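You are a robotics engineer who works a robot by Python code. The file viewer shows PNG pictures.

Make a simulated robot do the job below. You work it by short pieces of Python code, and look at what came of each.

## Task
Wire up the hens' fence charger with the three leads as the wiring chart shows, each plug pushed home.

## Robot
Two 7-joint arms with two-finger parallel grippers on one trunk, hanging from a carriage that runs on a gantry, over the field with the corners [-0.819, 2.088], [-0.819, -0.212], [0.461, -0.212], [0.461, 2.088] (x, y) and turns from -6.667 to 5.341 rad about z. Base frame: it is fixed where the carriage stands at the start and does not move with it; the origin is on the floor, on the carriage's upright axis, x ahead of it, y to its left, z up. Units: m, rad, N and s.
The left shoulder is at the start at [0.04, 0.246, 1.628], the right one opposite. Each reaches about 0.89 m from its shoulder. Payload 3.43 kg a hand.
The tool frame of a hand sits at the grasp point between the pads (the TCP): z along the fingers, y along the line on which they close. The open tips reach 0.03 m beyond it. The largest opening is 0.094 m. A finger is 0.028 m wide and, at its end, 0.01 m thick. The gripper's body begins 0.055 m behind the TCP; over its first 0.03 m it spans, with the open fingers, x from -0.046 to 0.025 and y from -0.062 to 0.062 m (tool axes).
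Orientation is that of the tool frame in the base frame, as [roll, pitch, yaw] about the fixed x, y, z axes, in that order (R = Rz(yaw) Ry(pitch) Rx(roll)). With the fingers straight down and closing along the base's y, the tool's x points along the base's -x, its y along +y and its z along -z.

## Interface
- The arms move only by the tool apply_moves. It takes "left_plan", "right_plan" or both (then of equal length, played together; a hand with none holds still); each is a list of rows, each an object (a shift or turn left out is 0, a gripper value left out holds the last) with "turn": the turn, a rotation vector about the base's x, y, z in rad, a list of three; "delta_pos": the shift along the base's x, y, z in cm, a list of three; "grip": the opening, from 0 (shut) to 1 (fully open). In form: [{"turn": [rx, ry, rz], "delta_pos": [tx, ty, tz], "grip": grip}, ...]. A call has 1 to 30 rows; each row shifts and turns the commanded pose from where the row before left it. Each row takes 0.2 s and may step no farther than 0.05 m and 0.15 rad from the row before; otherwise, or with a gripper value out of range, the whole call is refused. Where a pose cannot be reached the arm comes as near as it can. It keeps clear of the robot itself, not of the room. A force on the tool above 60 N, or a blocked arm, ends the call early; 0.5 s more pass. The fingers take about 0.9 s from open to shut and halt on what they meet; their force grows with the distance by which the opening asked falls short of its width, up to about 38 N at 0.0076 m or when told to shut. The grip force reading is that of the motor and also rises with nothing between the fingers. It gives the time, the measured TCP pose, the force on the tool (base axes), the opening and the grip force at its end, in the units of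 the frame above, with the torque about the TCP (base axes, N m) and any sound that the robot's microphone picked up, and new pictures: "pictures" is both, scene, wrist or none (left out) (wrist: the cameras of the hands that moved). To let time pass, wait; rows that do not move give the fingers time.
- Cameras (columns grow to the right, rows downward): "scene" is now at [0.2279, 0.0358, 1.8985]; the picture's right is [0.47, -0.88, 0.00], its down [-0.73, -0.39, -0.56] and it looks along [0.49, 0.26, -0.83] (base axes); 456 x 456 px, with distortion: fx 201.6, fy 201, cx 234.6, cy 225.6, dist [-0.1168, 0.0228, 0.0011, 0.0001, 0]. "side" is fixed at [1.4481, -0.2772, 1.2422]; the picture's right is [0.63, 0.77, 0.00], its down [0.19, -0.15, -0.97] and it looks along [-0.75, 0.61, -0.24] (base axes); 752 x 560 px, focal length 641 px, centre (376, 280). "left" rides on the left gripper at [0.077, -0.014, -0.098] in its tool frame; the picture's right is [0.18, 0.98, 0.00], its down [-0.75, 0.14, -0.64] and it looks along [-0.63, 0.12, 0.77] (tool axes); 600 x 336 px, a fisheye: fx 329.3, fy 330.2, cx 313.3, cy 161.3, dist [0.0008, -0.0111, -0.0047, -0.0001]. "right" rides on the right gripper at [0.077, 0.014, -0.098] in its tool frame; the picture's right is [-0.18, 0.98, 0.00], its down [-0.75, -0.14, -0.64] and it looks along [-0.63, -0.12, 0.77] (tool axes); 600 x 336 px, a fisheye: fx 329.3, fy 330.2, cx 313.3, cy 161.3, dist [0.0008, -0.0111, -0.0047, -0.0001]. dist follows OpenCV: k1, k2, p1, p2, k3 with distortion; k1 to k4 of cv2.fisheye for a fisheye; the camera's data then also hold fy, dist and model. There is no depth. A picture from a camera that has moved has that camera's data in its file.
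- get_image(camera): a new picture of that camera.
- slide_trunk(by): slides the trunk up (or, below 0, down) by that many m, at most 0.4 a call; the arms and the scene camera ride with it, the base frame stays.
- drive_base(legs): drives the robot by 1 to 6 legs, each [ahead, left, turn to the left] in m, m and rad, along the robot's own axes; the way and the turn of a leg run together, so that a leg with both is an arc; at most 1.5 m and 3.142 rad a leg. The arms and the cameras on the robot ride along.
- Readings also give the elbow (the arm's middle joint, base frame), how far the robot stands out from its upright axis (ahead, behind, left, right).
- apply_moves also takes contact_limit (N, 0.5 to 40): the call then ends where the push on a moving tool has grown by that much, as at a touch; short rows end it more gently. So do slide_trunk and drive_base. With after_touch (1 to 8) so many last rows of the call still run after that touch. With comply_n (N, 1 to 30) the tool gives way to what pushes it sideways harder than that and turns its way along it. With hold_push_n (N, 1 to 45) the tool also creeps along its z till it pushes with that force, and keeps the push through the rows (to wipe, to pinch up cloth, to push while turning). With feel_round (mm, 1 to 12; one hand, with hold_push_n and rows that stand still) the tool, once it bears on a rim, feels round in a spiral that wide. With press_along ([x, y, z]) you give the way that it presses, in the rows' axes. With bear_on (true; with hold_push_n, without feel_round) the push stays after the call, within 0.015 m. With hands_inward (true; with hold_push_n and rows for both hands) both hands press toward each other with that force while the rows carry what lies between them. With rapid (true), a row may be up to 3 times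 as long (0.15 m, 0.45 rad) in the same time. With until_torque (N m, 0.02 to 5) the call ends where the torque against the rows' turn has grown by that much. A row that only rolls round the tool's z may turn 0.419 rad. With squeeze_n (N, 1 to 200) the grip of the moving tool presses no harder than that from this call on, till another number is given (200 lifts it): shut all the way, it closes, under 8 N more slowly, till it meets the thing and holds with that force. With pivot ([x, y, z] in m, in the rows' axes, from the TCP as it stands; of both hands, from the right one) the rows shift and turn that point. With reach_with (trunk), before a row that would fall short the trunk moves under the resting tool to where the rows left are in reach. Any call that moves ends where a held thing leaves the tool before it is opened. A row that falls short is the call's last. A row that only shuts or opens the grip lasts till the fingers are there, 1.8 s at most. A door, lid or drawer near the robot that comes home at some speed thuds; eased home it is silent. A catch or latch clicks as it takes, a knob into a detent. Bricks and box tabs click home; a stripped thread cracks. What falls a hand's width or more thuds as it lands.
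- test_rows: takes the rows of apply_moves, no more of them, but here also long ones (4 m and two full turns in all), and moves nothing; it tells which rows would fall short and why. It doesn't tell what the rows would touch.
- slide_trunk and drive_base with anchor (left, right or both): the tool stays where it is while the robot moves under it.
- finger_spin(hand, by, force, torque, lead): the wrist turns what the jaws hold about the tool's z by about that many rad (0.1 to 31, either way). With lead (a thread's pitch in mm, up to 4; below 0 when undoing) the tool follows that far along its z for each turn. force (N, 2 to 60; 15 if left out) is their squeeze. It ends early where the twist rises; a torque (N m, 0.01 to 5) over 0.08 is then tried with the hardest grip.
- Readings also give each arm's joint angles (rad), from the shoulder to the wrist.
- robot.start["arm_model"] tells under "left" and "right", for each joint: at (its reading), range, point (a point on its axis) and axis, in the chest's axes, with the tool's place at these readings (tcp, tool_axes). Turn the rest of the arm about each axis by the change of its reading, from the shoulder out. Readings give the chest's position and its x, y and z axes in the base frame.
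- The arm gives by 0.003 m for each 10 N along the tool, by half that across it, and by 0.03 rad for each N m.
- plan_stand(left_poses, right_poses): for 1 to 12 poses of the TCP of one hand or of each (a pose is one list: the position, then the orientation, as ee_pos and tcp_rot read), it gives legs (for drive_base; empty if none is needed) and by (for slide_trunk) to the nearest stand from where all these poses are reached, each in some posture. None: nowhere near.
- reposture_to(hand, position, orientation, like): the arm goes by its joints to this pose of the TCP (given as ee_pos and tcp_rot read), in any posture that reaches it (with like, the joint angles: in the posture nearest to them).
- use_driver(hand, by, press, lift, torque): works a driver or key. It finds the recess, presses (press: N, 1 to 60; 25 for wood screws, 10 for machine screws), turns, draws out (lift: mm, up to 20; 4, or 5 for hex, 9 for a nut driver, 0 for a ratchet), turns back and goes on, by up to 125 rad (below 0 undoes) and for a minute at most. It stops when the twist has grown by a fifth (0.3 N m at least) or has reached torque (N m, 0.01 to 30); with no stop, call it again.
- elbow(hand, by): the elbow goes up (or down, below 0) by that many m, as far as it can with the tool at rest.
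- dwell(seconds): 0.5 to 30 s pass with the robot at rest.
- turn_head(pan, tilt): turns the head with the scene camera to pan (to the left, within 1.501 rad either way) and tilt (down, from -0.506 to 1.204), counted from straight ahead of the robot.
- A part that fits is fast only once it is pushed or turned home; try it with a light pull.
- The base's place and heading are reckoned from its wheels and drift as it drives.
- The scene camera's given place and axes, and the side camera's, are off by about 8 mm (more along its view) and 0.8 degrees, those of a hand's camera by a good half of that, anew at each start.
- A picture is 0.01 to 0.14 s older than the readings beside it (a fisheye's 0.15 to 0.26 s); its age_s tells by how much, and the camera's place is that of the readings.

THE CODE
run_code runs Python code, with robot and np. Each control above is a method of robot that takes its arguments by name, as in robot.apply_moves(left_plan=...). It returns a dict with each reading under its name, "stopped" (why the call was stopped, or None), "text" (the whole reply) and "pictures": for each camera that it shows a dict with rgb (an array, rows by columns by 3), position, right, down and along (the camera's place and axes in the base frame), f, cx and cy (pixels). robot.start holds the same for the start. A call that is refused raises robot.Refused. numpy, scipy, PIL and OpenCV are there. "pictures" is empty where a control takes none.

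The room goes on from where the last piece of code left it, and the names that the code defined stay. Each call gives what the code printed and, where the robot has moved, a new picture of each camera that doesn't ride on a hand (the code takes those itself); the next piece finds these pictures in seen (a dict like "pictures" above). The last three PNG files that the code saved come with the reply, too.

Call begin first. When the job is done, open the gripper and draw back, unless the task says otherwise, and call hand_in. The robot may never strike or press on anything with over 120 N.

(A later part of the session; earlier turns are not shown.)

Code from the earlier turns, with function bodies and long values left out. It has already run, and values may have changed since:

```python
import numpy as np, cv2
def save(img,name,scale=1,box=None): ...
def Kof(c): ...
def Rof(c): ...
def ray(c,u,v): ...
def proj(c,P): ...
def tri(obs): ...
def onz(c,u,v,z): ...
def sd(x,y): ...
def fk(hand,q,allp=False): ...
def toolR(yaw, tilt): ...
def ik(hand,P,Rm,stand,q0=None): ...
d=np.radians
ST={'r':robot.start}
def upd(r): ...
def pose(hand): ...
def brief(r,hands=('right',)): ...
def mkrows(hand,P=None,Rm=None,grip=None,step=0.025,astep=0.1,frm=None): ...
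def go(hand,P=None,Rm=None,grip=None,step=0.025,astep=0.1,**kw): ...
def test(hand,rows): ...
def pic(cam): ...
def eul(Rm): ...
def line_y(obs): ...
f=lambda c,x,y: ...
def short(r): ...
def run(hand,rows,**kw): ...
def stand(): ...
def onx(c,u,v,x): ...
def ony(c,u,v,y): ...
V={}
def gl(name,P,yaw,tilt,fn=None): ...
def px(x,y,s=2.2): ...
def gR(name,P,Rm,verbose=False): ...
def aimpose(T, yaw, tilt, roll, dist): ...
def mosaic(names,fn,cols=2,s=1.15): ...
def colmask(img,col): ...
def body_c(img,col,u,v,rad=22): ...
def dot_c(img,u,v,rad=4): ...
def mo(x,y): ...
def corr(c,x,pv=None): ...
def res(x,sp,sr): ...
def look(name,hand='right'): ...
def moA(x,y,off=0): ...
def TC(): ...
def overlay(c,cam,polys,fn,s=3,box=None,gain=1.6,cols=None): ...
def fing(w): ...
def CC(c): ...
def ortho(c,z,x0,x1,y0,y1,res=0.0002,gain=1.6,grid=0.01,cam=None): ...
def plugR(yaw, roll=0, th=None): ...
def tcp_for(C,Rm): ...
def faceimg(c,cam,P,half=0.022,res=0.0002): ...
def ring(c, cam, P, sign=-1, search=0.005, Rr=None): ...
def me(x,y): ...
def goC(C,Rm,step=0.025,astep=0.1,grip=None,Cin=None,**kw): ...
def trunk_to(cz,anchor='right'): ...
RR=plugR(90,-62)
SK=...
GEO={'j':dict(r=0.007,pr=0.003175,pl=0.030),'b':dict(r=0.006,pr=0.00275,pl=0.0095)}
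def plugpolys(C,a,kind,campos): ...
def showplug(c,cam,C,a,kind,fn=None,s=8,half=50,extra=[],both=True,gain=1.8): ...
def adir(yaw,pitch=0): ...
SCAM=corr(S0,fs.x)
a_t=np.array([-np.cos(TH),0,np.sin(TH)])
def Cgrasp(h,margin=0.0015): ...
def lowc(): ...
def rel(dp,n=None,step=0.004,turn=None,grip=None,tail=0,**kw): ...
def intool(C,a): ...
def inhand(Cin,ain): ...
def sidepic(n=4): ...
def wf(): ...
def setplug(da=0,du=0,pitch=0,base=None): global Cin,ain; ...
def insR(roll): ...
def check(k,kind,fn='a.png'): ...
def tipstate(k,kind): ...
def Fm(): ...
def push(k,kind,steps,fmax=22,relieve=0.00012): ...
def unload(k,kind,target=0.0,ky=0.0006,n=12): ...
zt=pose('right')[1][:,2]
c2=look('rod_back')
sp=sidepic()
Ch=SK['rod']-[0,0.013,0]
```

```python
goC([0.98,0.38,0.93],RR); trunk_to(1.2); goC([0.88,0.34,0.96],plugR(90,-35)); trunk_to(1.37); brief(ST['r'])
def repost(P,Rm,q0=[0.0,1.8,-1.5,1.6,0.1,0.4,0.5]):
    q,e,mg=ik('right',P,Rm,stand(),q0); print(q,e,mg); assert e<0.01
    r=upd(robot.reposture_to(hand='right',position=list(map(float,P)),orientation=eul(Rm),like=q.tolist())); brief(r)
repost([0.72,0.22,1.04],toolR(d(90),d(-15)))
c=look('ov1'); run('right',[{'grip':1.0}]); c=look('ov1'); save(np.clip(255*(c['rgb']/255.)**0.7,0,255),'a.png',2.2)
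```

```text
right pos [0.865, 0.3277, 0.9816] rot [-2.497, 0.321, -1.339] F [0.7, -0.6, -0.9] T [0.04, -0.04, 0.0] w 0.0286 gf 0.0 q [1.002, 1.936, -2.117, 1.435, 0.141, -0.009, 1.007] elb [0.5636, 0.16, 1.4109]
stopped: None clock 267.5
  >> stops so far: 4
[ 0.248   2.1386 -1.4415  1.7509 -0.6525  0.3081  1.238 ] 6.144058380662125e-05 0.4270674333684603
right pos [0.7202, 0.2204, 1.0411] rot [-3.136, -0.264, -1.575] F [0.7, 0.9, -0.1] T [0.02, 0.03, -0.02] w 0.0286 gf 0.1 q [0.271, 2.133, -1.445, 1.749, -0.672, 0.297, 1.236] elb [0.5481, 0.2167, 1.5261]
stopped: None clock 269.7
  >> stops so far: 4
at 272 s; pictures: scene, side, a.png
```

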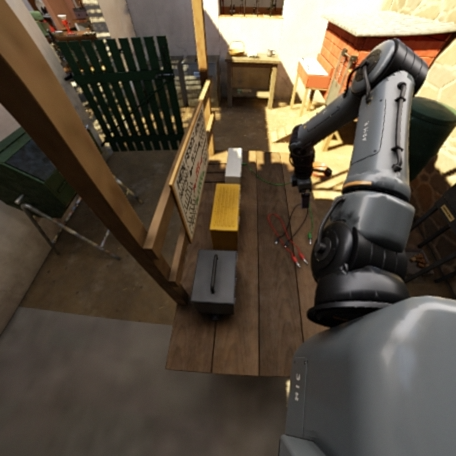

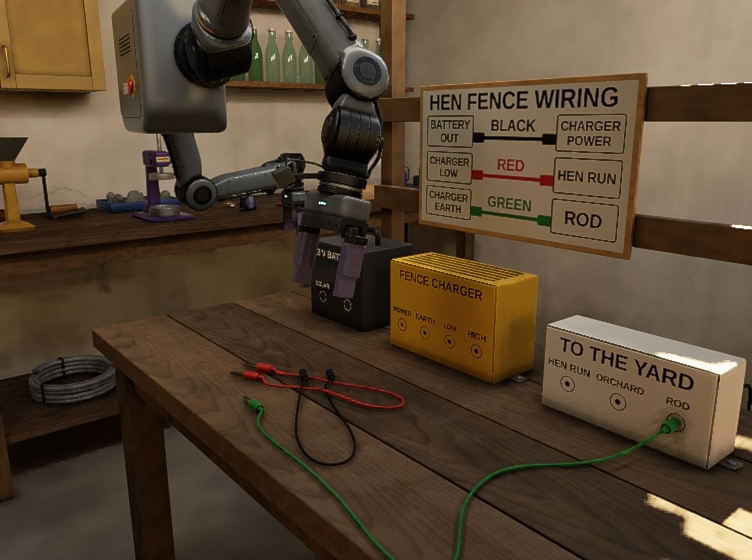

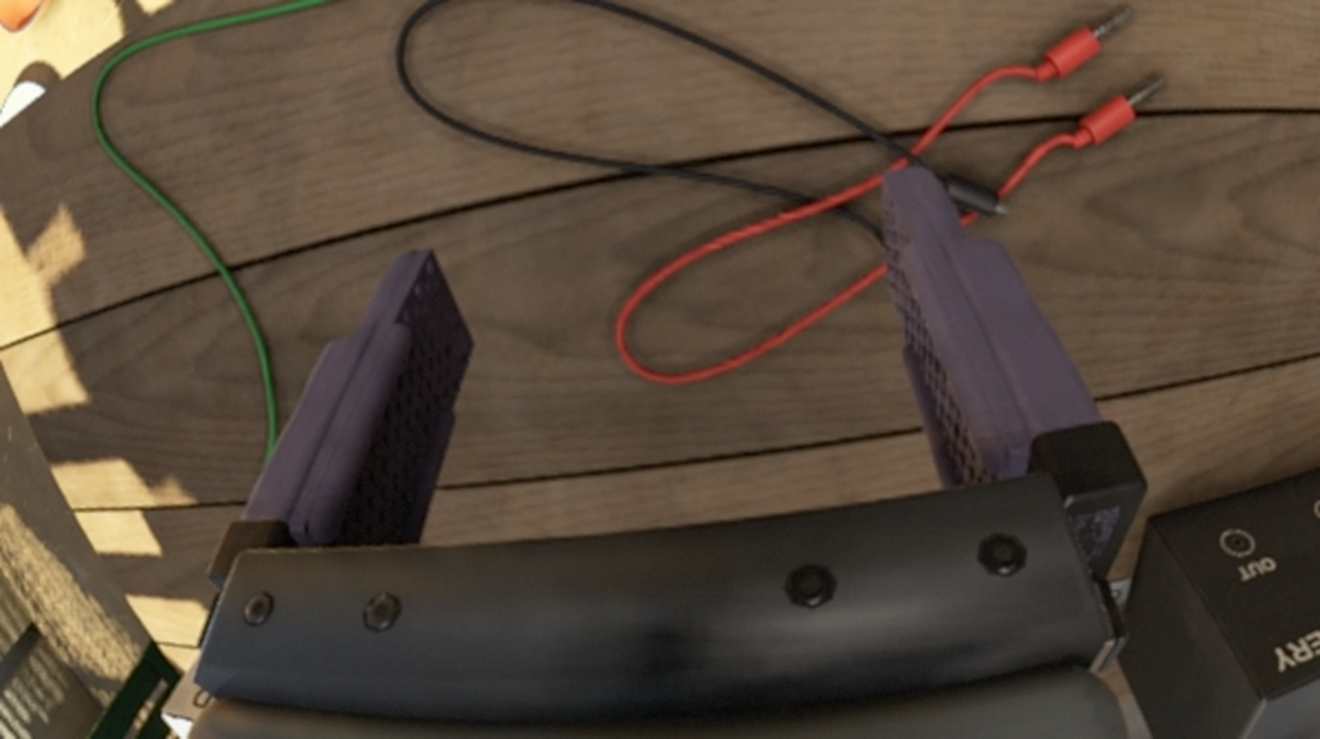

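```python
def survey(name,C,yaw,kind,pitch=0,fn='a.png',grip=0.3):
    a=adir(yaw,pitch); ah=adir(yaw)
    run('right',[{'grip':grip}])
    gR(name+'_t',np.array(C)+ah*0.022+[0,0,0.07],toolR(d(yaw),d(-12)))
    goC(np.array(C)-ah*0.012+[0,0,0.03],plugR(yaw)); look(name+'_s')
    showviews(name,C,a,kind,fn)
def showviews(name,C,a,kind,fn='a.png',sfx=('_t','_s')):
    save(np.vstack([showplug(V[name+n],CC(V[name+n]),C,a,kind,s=6,half=50,gain=2.2) for n in sfx]),fn)
survey('b1',[0.596,0.256,0.8305],151,'b'); brief(ST['r'])
```

```text
right pos [0.6182, 0.2433, 0.8867] rot [3.138, 0.398, -0.51] F [-0.3, -0.6, 0.2] T [-0.02, 0.0, -0.02] w 0.028 gf 0.1 q [0.136, 1.77, -1.784, 1.58, 0.213, 0.564, 0.367] elb [0.5879, 0.2382, 1.4076]
stopped: None clock 279.0
  >> stops so far: 4
at 279 s; pictures: scene, side, a.png
```

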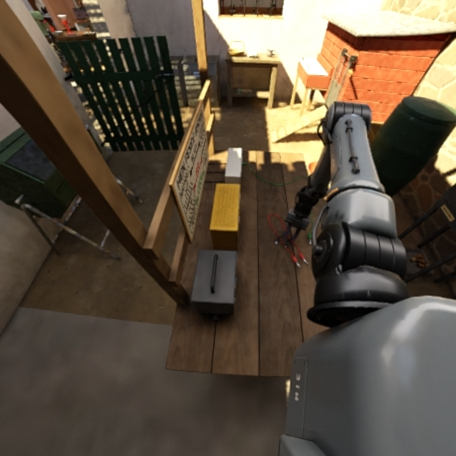

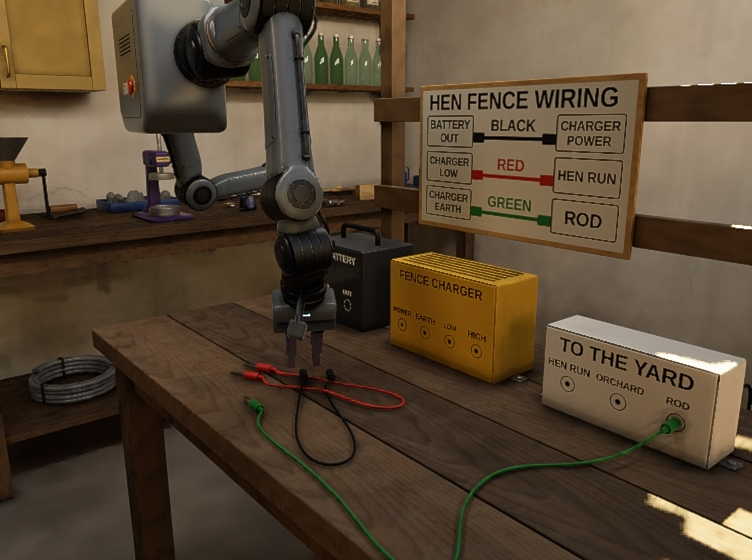

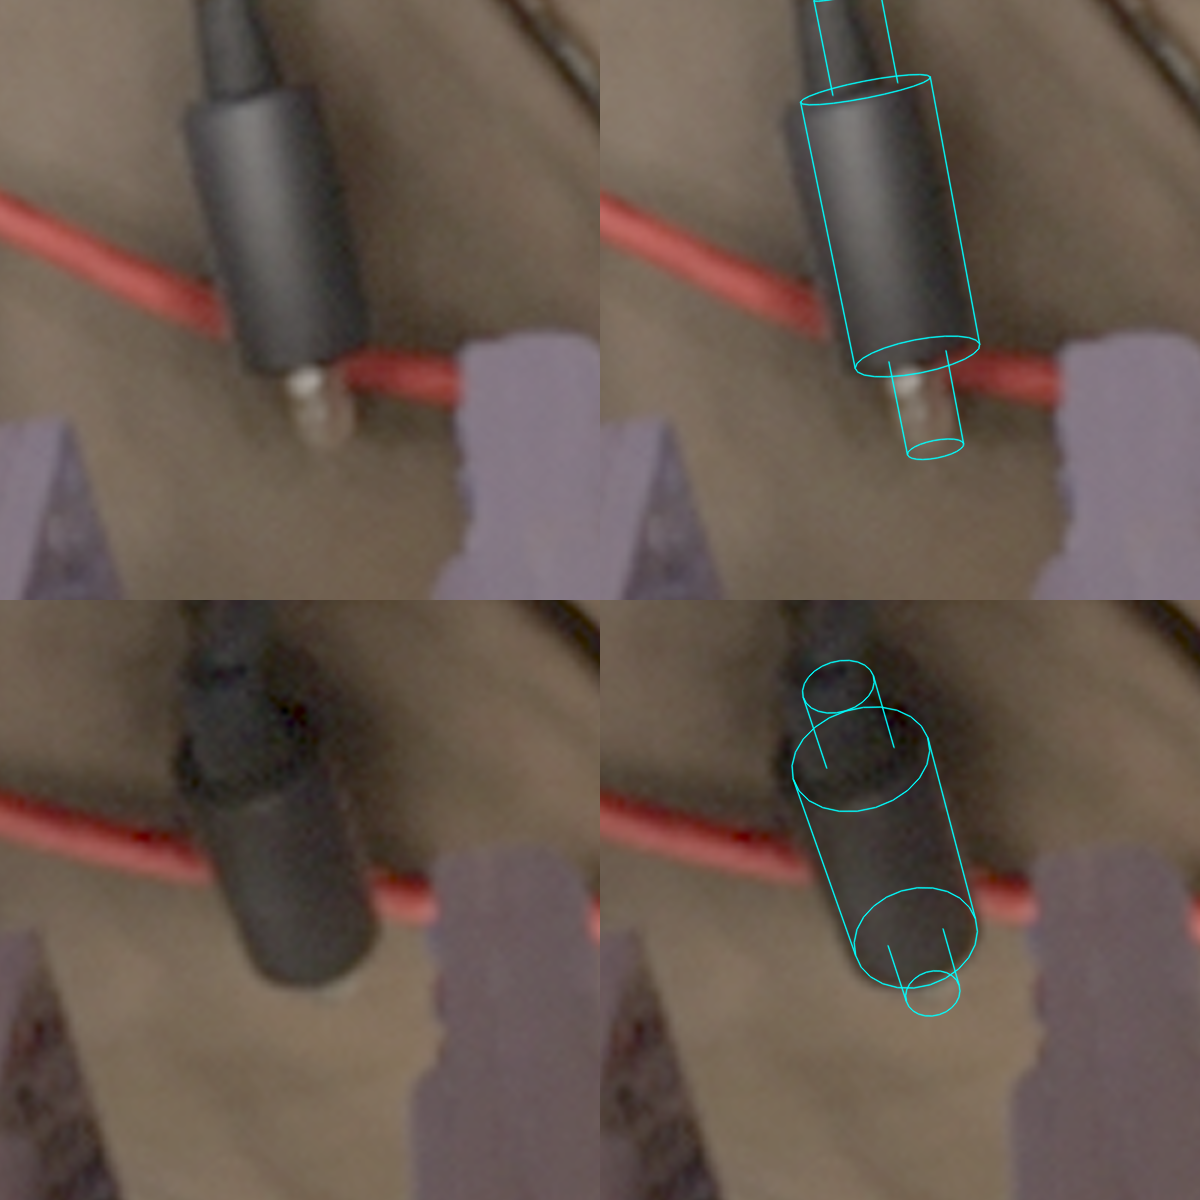

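```python
ZT=0.8205
def lower(C,yaw,h,grip=0.24,margin=0.0005,zclear=0.001):
    # C plug centre; h its height over the table
    Rm=plugR(yaw); base=Cgrasp(h-zclear,margin); C=np.array([C[0],C[1],ZT+h])
    goC(C+[0,0,0.016],Rm,Cin=base,grip=grip,step=0.01)
    upd(robot.dwell(seconds=0.5))
    p,_=pose('right'); dp=C-Rm@base-p
    r=rel(dp,step=0.002,contact_limit=3); print('low corner',lowc(),r['right_force'],r['stopped'])
    return base
base=lower([0.5965,0.2569],150.5,0.010)
c1=look('b1_l'); showplug(c1,TC(),base,a_t,'b','a.png',s=6,half=50,gain=2.2)
```

```text
low corner [0.6088 0.2502 0.8214] [-0.2, -0.9, 0.0] None
at 283 s; pictures: scene, side, a.png
```

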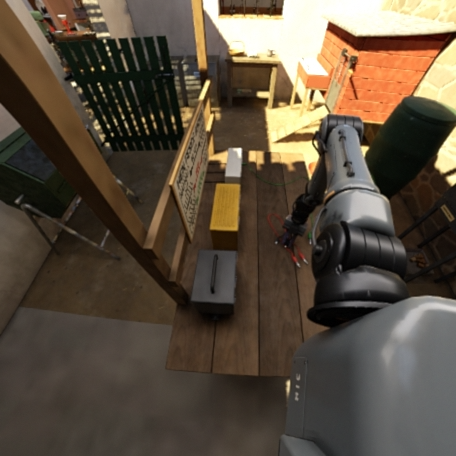

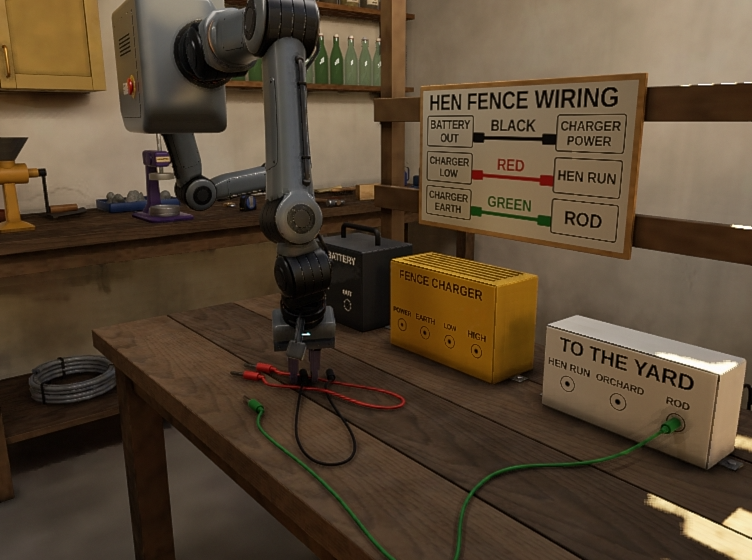

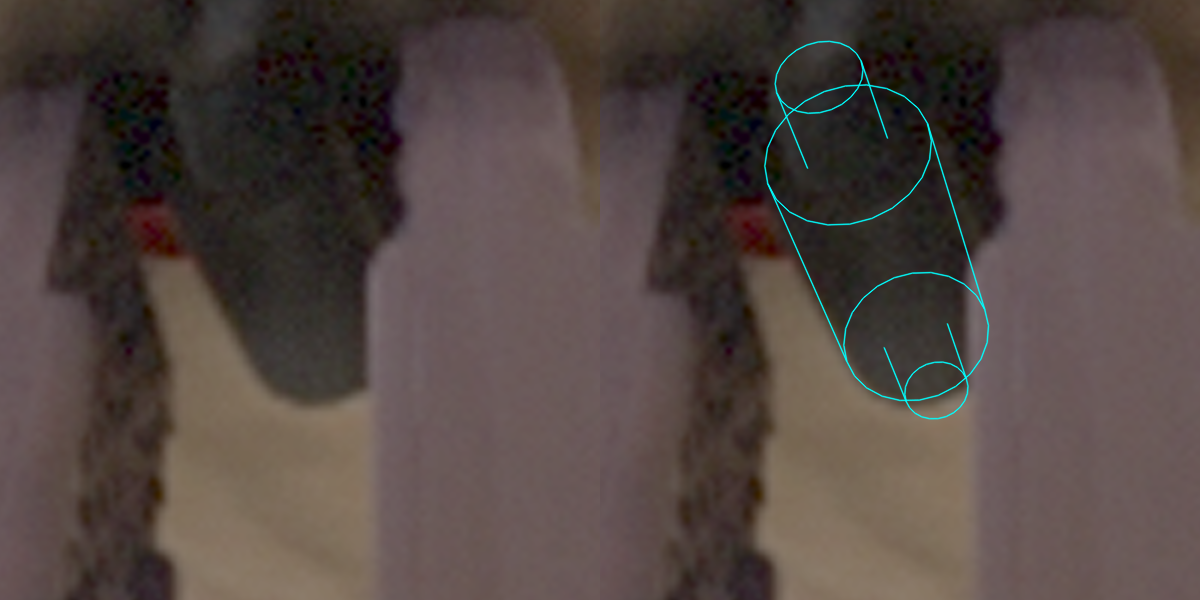

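```python
r=run('right',[{'grip':0.0}]); print(r['right_gripper_width'])
r=rel([0,0,0.035],step=0.005); brief(r); c2=look('b1_u')
showplug(c2,TC(),base,a_t,'b','a.png',s=6,half=50,gain=2.2)
if 0.008<r['right_gripper_width']<0.014:
    goC([0.573,0.158,0.86],plugR(180),Cin=base,step=0.012,astep=0.06)
    goC([0.573,0.158,0.838],plugR(180),Cin=base,step=0.005); upd(robot.dwell(seconds=0.5))
    r=rel([0,0,ZT+0.0005-lowc()[2]],step=0.002,contact_limit=3); print(lowc(),r['right_force'],r['stopped'])
    run('right',[{'grip':0.24}]); rel([0,0,0.04],step=0.008)
    run('right',[{'grip':1.0}])
    gR('ov2',[0.58,0.2,0.93],toolR(d(195),d(-12))); save(np.clip(255*(V['ov2']['rgb']/255.)**0.6,0,255),'b.png',2.2)
    save(ortho(V['ov2'],0.827,0.48,0.70,0.11,0.33,0.00025),'c.png')
```

```text
0.0122
right pos [0.6066, 0.2505, 0.8896] rot [-3.138, 0.405, -0.512] F [0.7, 0.2, 0.0] T [0.01, 0.0, -0.04] w 0.0122 gf 38.1 q [0.129, 1.784, -1.773, 1.618, 0.216, 0.545, 0.368] elb [0.5883, 0.2377, 1.4141]
stopped: None clock 286.0
  >> right joints allow a turn about the tool's z of: [2.793, -3.491]
  >> stops so far: 4
[0.5866 0.1588 0.821 ] [0.1, 0.4, 0.2] None
at 298 s; pictures: scene, side, a.png, b.png, c.png
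```

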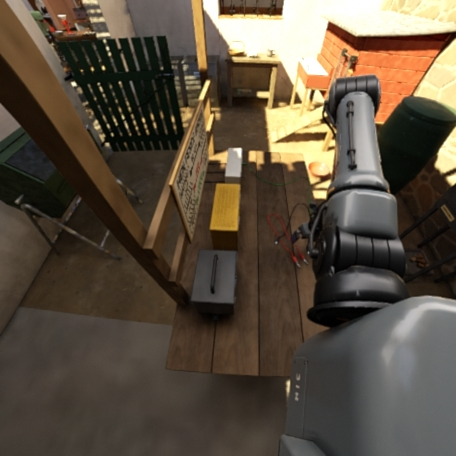

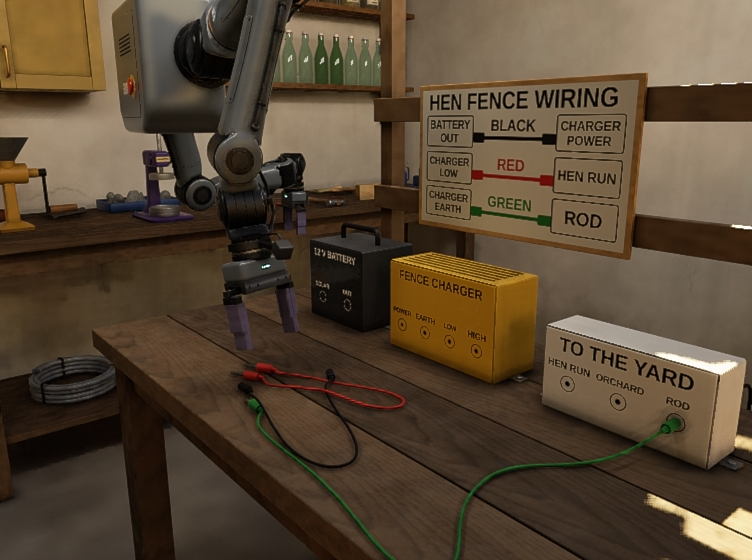

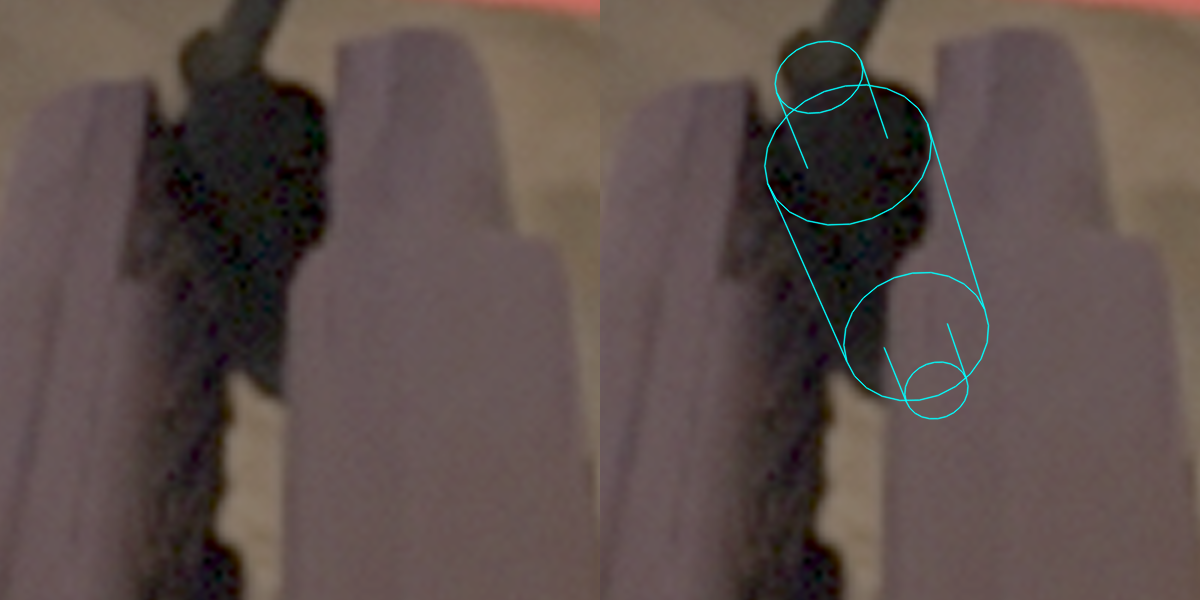

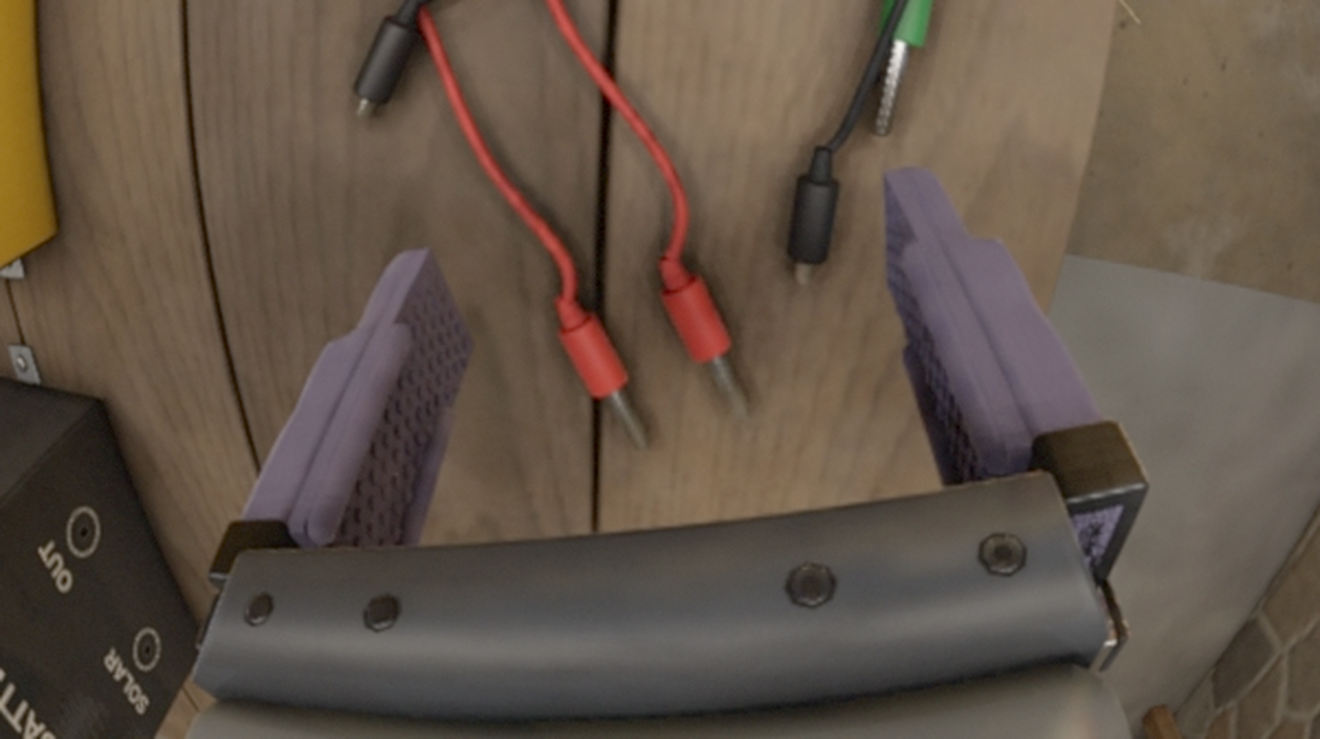

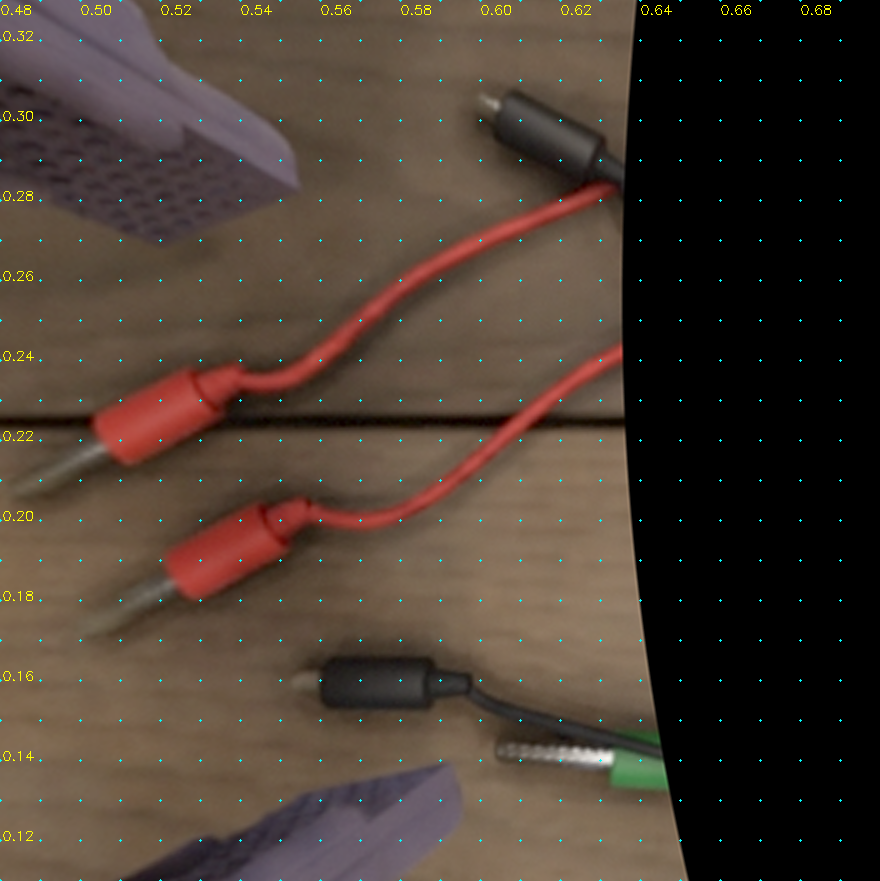

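```python
GEO['j']['r']=0.0066
survey('r2',[0.5205,0.2263,0.827],207.5,'j'); brief(ST['r'])
```

```text
right pos [0.5442, 0.2383, 0.8841] rot [-3.141, 0.406, 0.482] F [-0.2, -0.1, -0.5] T [0.04, -0.01, -0.02] w 0.0282 gf 0.0 q [0.003, 1.785, -1.429, 1.822, -0.38, 0.297, -0.642] elb [0.5887, 0.253, 1.4152]
stopped: None clock 303.3
  >> stops so far: 4
at 303 s; pictures: scene, side, a.png
```

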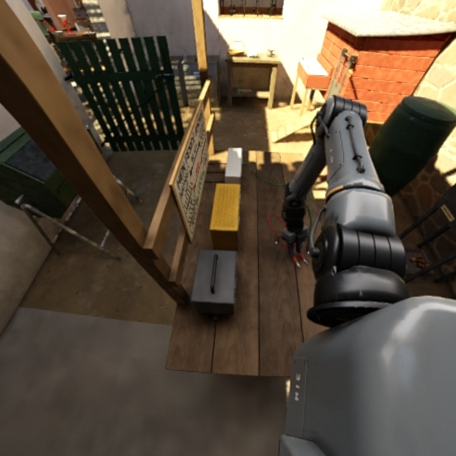

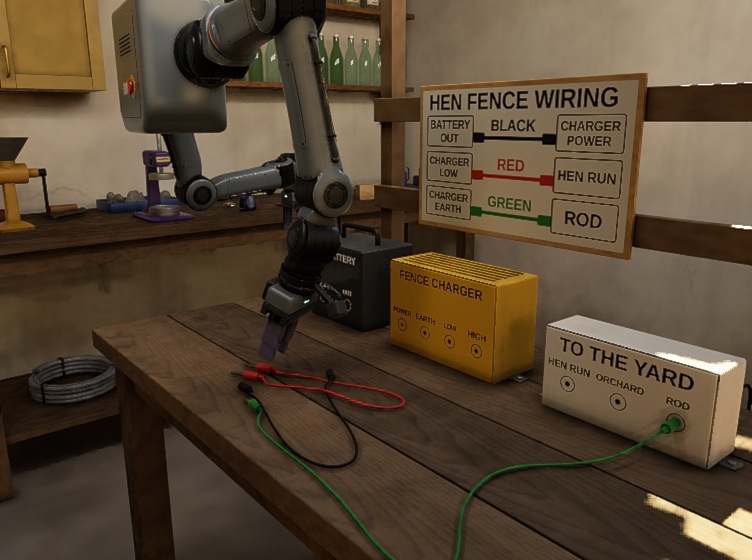

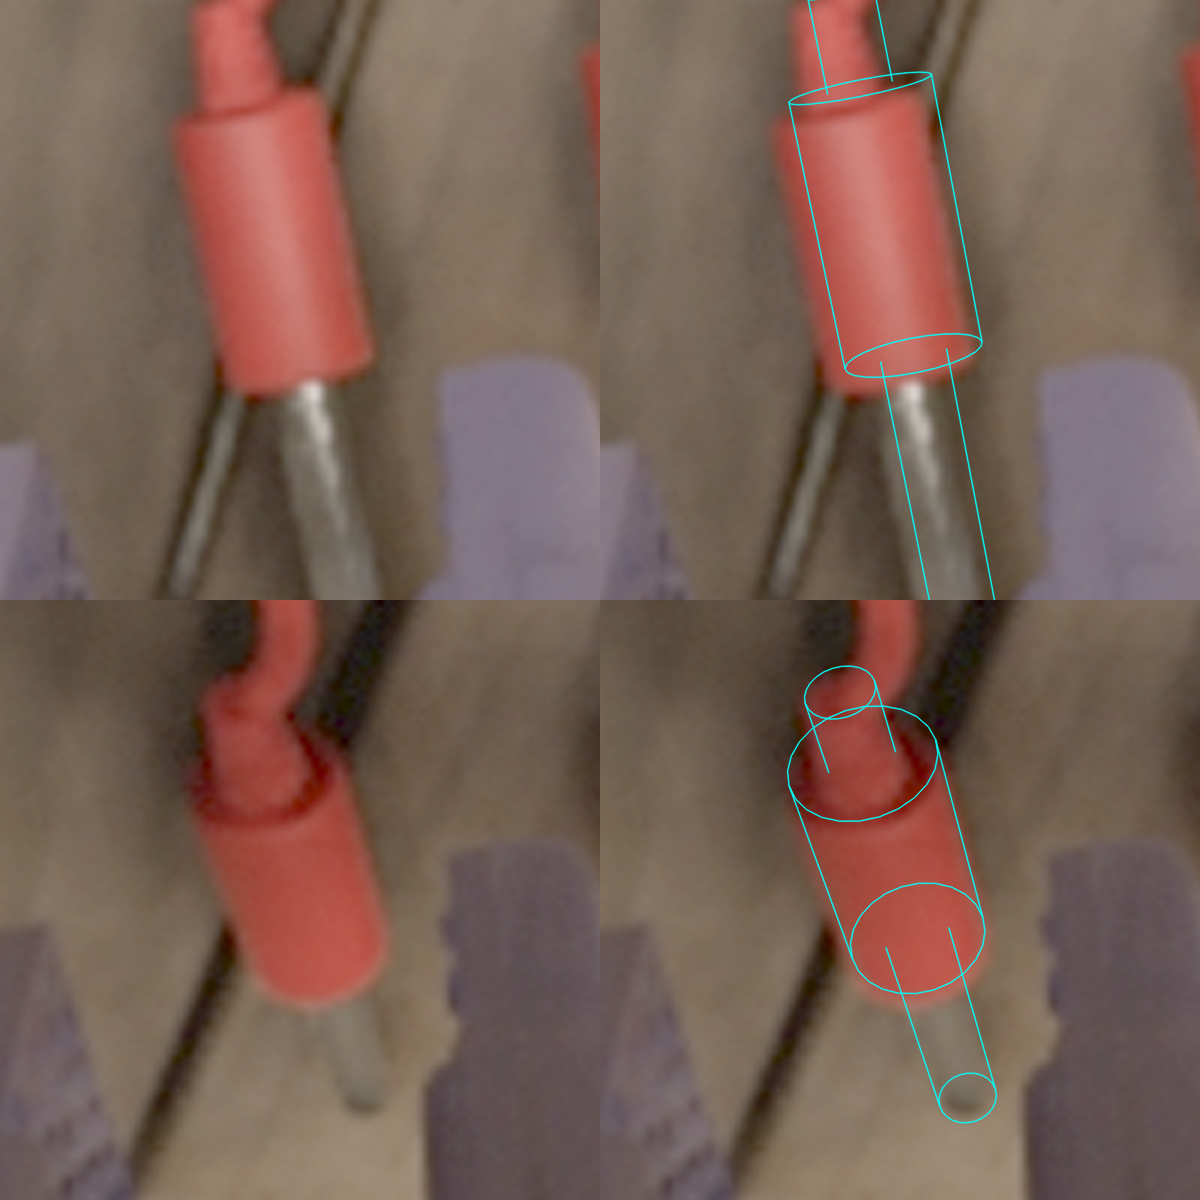

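```python
GEO['j']['r']=0.007
base=lower([0.5191,0.2264],207.5,0.007,margin=0.0015,zclear=0.0005)
c1=look('r2_l'); showplug(c1,TC(),base,a_t,'j','a.png',s=6,half=50,gain=2.2); print(lowc(),Fm())
```

```text
low corner [0.5328 0.2328 0.8218] [0.2, -0.3, -0.2] None
[0.5329 0.2327 0.8219] [-0.18  0.14 -0.21]
at 307 s; pictures: scene, side, a.png
```

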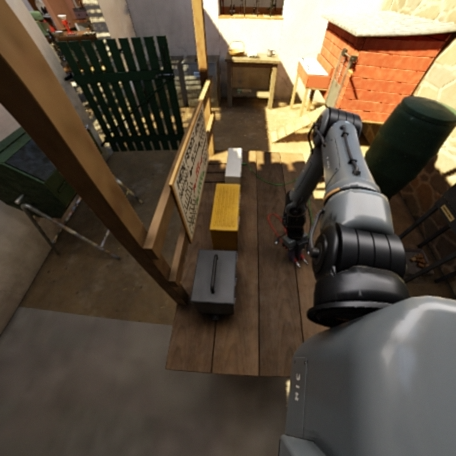

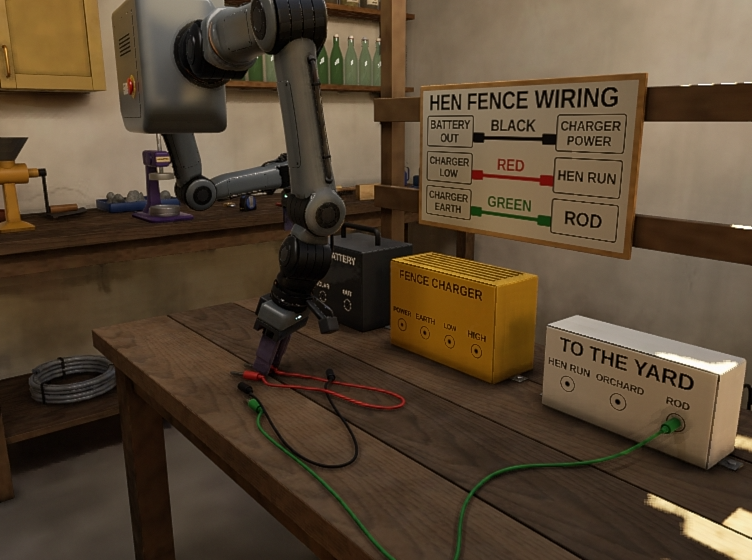

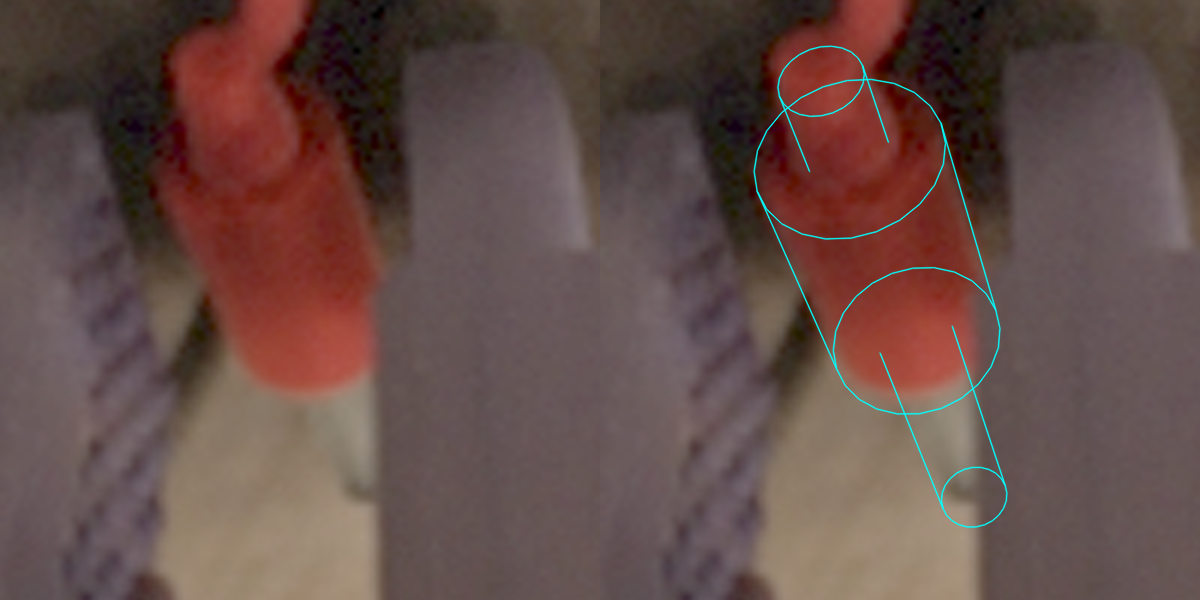

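```python
def touchdown(up=0.0003):
    r=rel([0,0,-0.005],step=0.0005,contact_limit=2.5); print('touch',lowc(),r['right_force'],bool(r['stopped']))
    r=rel([0,0,up],tail=2); print(lowc(),Fm())
touchdown()
c1=look('r2_l'); showplug(c1,TC(),base,a_t,'j','a.png',s=6,half=50,gain=2.2); print(lowc(),Fm())
```

```text
touch [0.5316 0.2324 0.8201] [0.5, -0.5, 0.6] True
[0.5316 0.2325 0.8201] [ 0.16  0.01 -0.28]
[0.5315 0.2325 0.8201] [0.01 0.17 0.09]
at 310 s; pictures: scene, side, a.png
```

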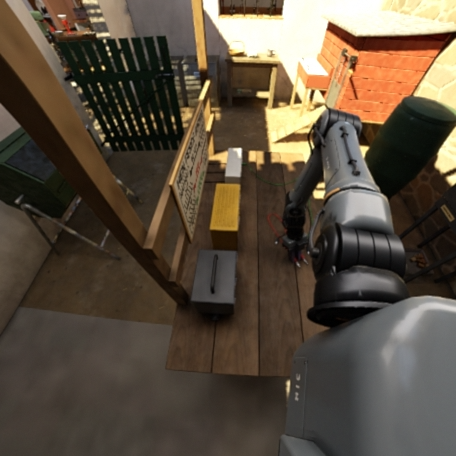

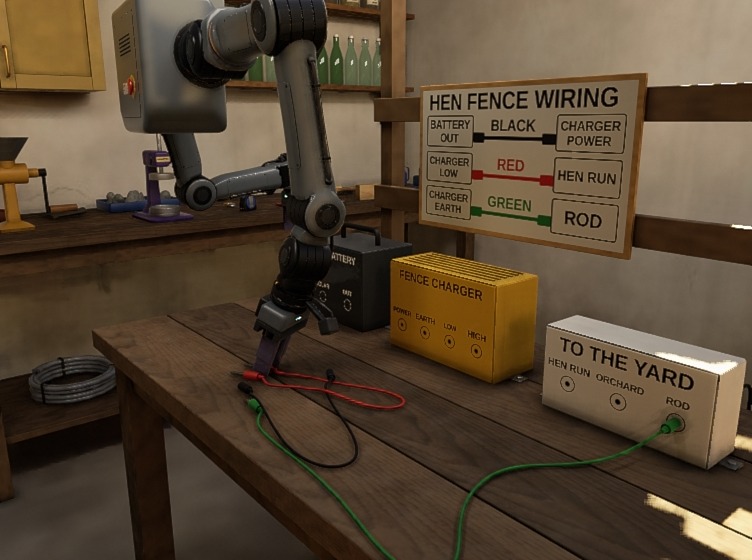

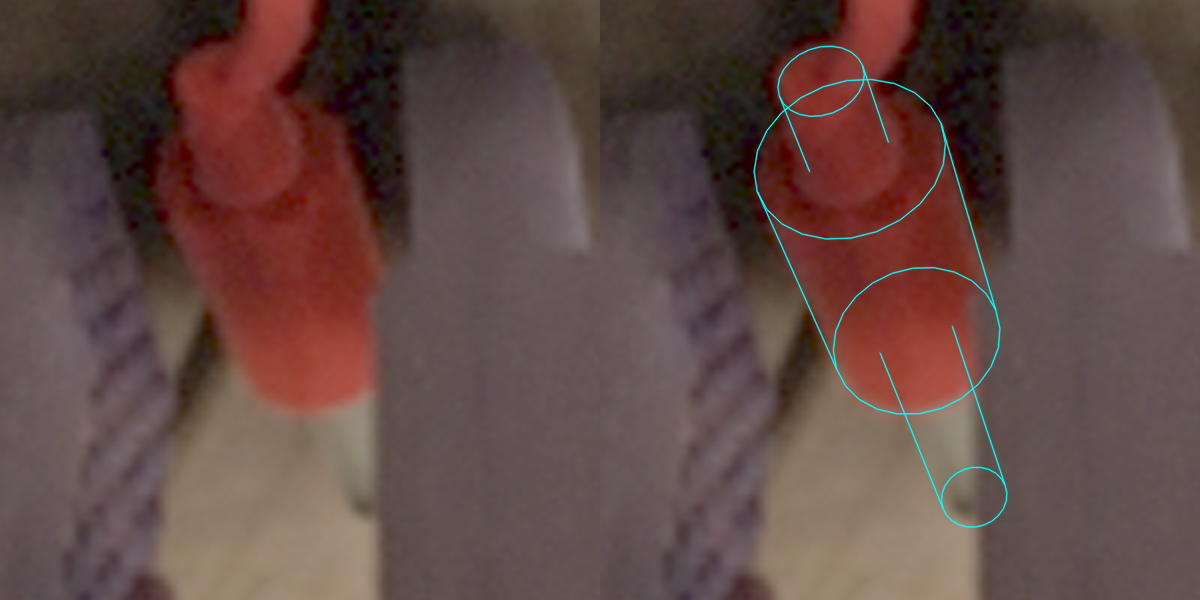

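```python
r=run('right',[{'grip':0.0}]); print(r['right_gripper_width'])
r=rel([0,0,0.018],step=0.004); c2=look('r2_u')
showplug(c2,TC(),base,a_t,'j','a.png',s=6,half=50,gain=2.2)
setplug(0.0005,0.0002,0,base)
assert 0.011<r['right_gripper_width']<0.015
goC([0.505,0.30,0.843],plugR(195),Cin=Cin,step=0.01,astep=0.05)
brief(goC([0.525,0.385,0.843],plugR(172),Cin=Cin,step=0.01,astep=0.05))
save(sidepic(),'b.png',3,(200,280,520,480))
```

```text
0.0122
right pos [0.54, 0.3814, 0.8708] rot [3.138, 0.397, -0.137] F [0.9, 0.1, 0.2] T [-0.02, 0.02, 0.0] w 0.0122 gf 37.6 q [0.145, 1.682, -1.292, 1.765, -0.412, 0.332, 0.035] elb [0.5901, 0.257, 1.3804]
stopped: None clock 317.6
  >> right joints allow a turn about the tool's z of: [2.967, -2.967]
  >> stops so far: 4
at 318 s; pictures: scene, side, a.png, b.png
```

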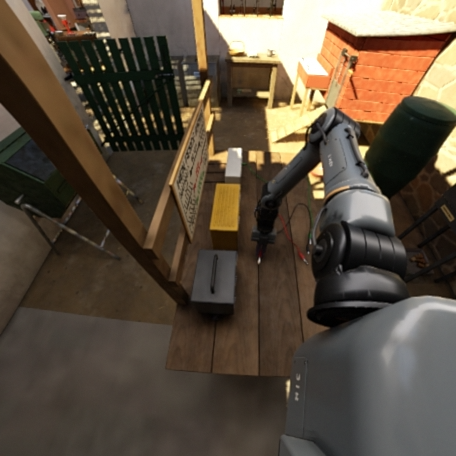

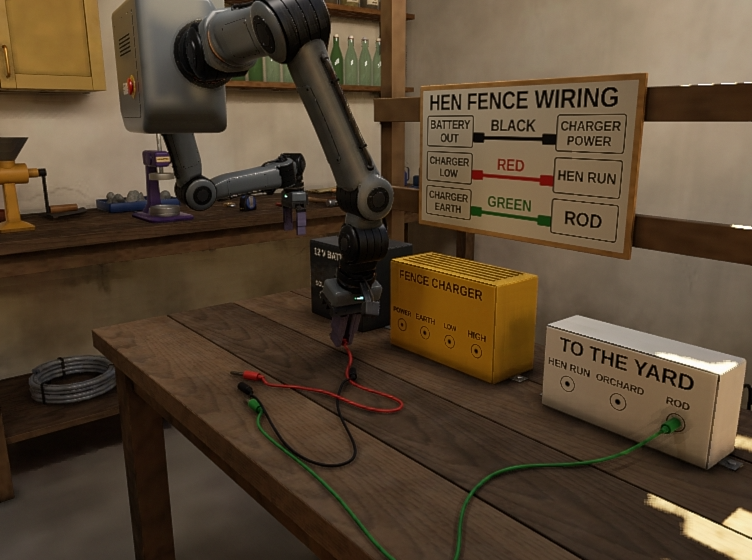

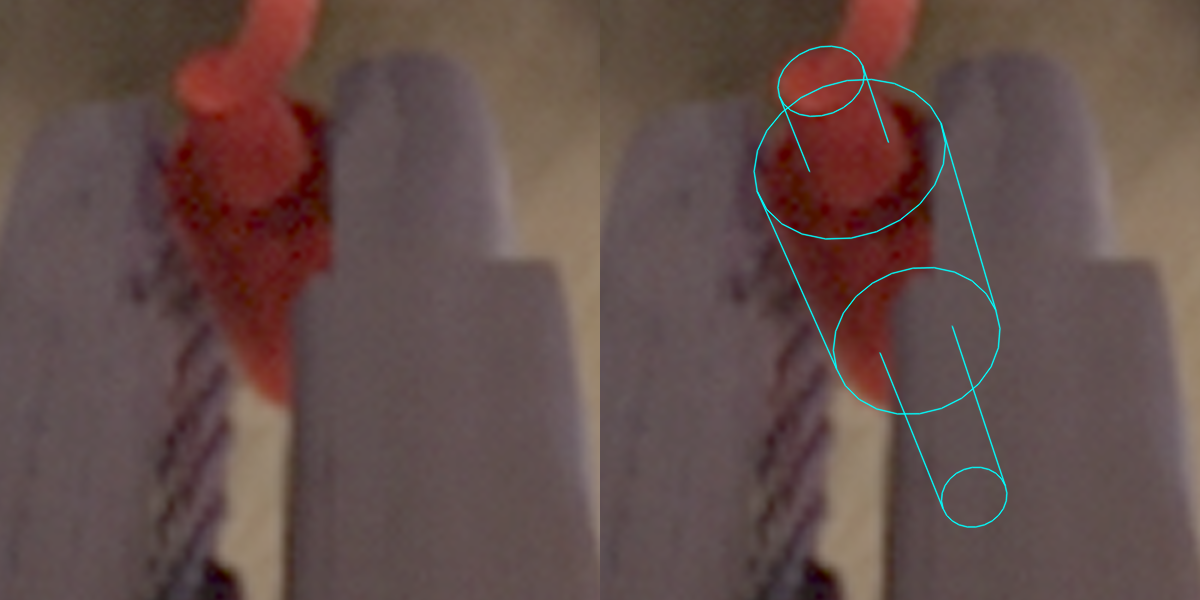

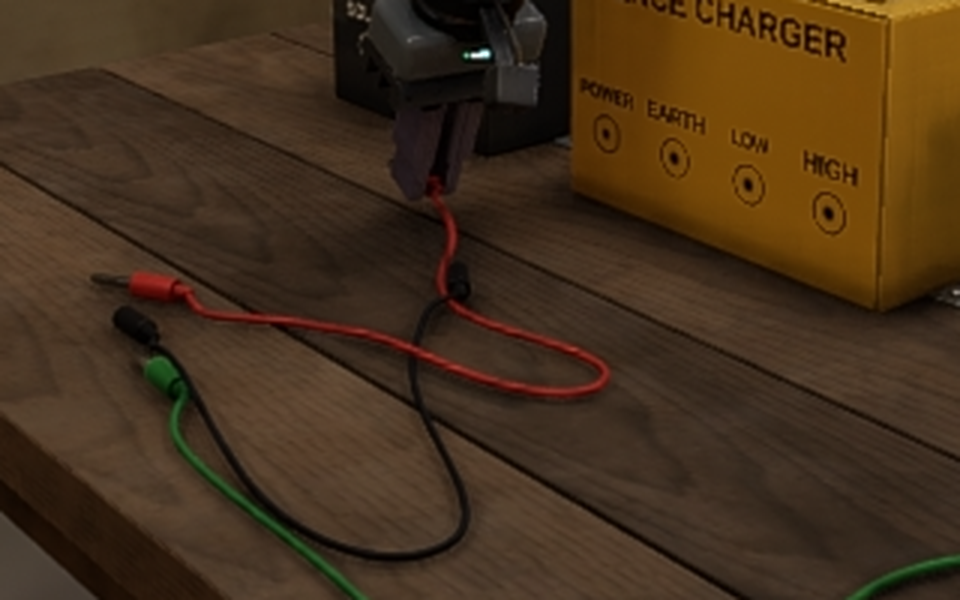

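```python
def setdown():
    upd(robot.dwell(seconds=0.5))
    r=rel([0,0,ZT+0.004-lowc()[2]],step=0.004); 
    r=rel([0,0,-0.007],step=0.001,contact_limit=2.5); print(lowc(),r['right_force'],bool(r['stopped']))
    rel([0,0,0.0005]); run('right',[{'grip':0.26}]); rel([0,0,0.04],step=0.008)
setdown()
run('right',[{'grip':1.0}])
gR('ov3',[0.62,0.31,0.95],toolR(d(110),d(-15))); save(np.clip(255*(V['ov3']['rgb']/255.)**0.6,0,255),'b.png',2.2)
save(ortho(V['ov3'],0.827,0.49,0.79,0.20,0.42,0.00025,gain=2),'c.png')
```

```text
[0.5398 0.3807 0.8204] [-0.2, 0.0, 0.4] True
at 329 s; pictures: scene, side, b.png, c.png
```

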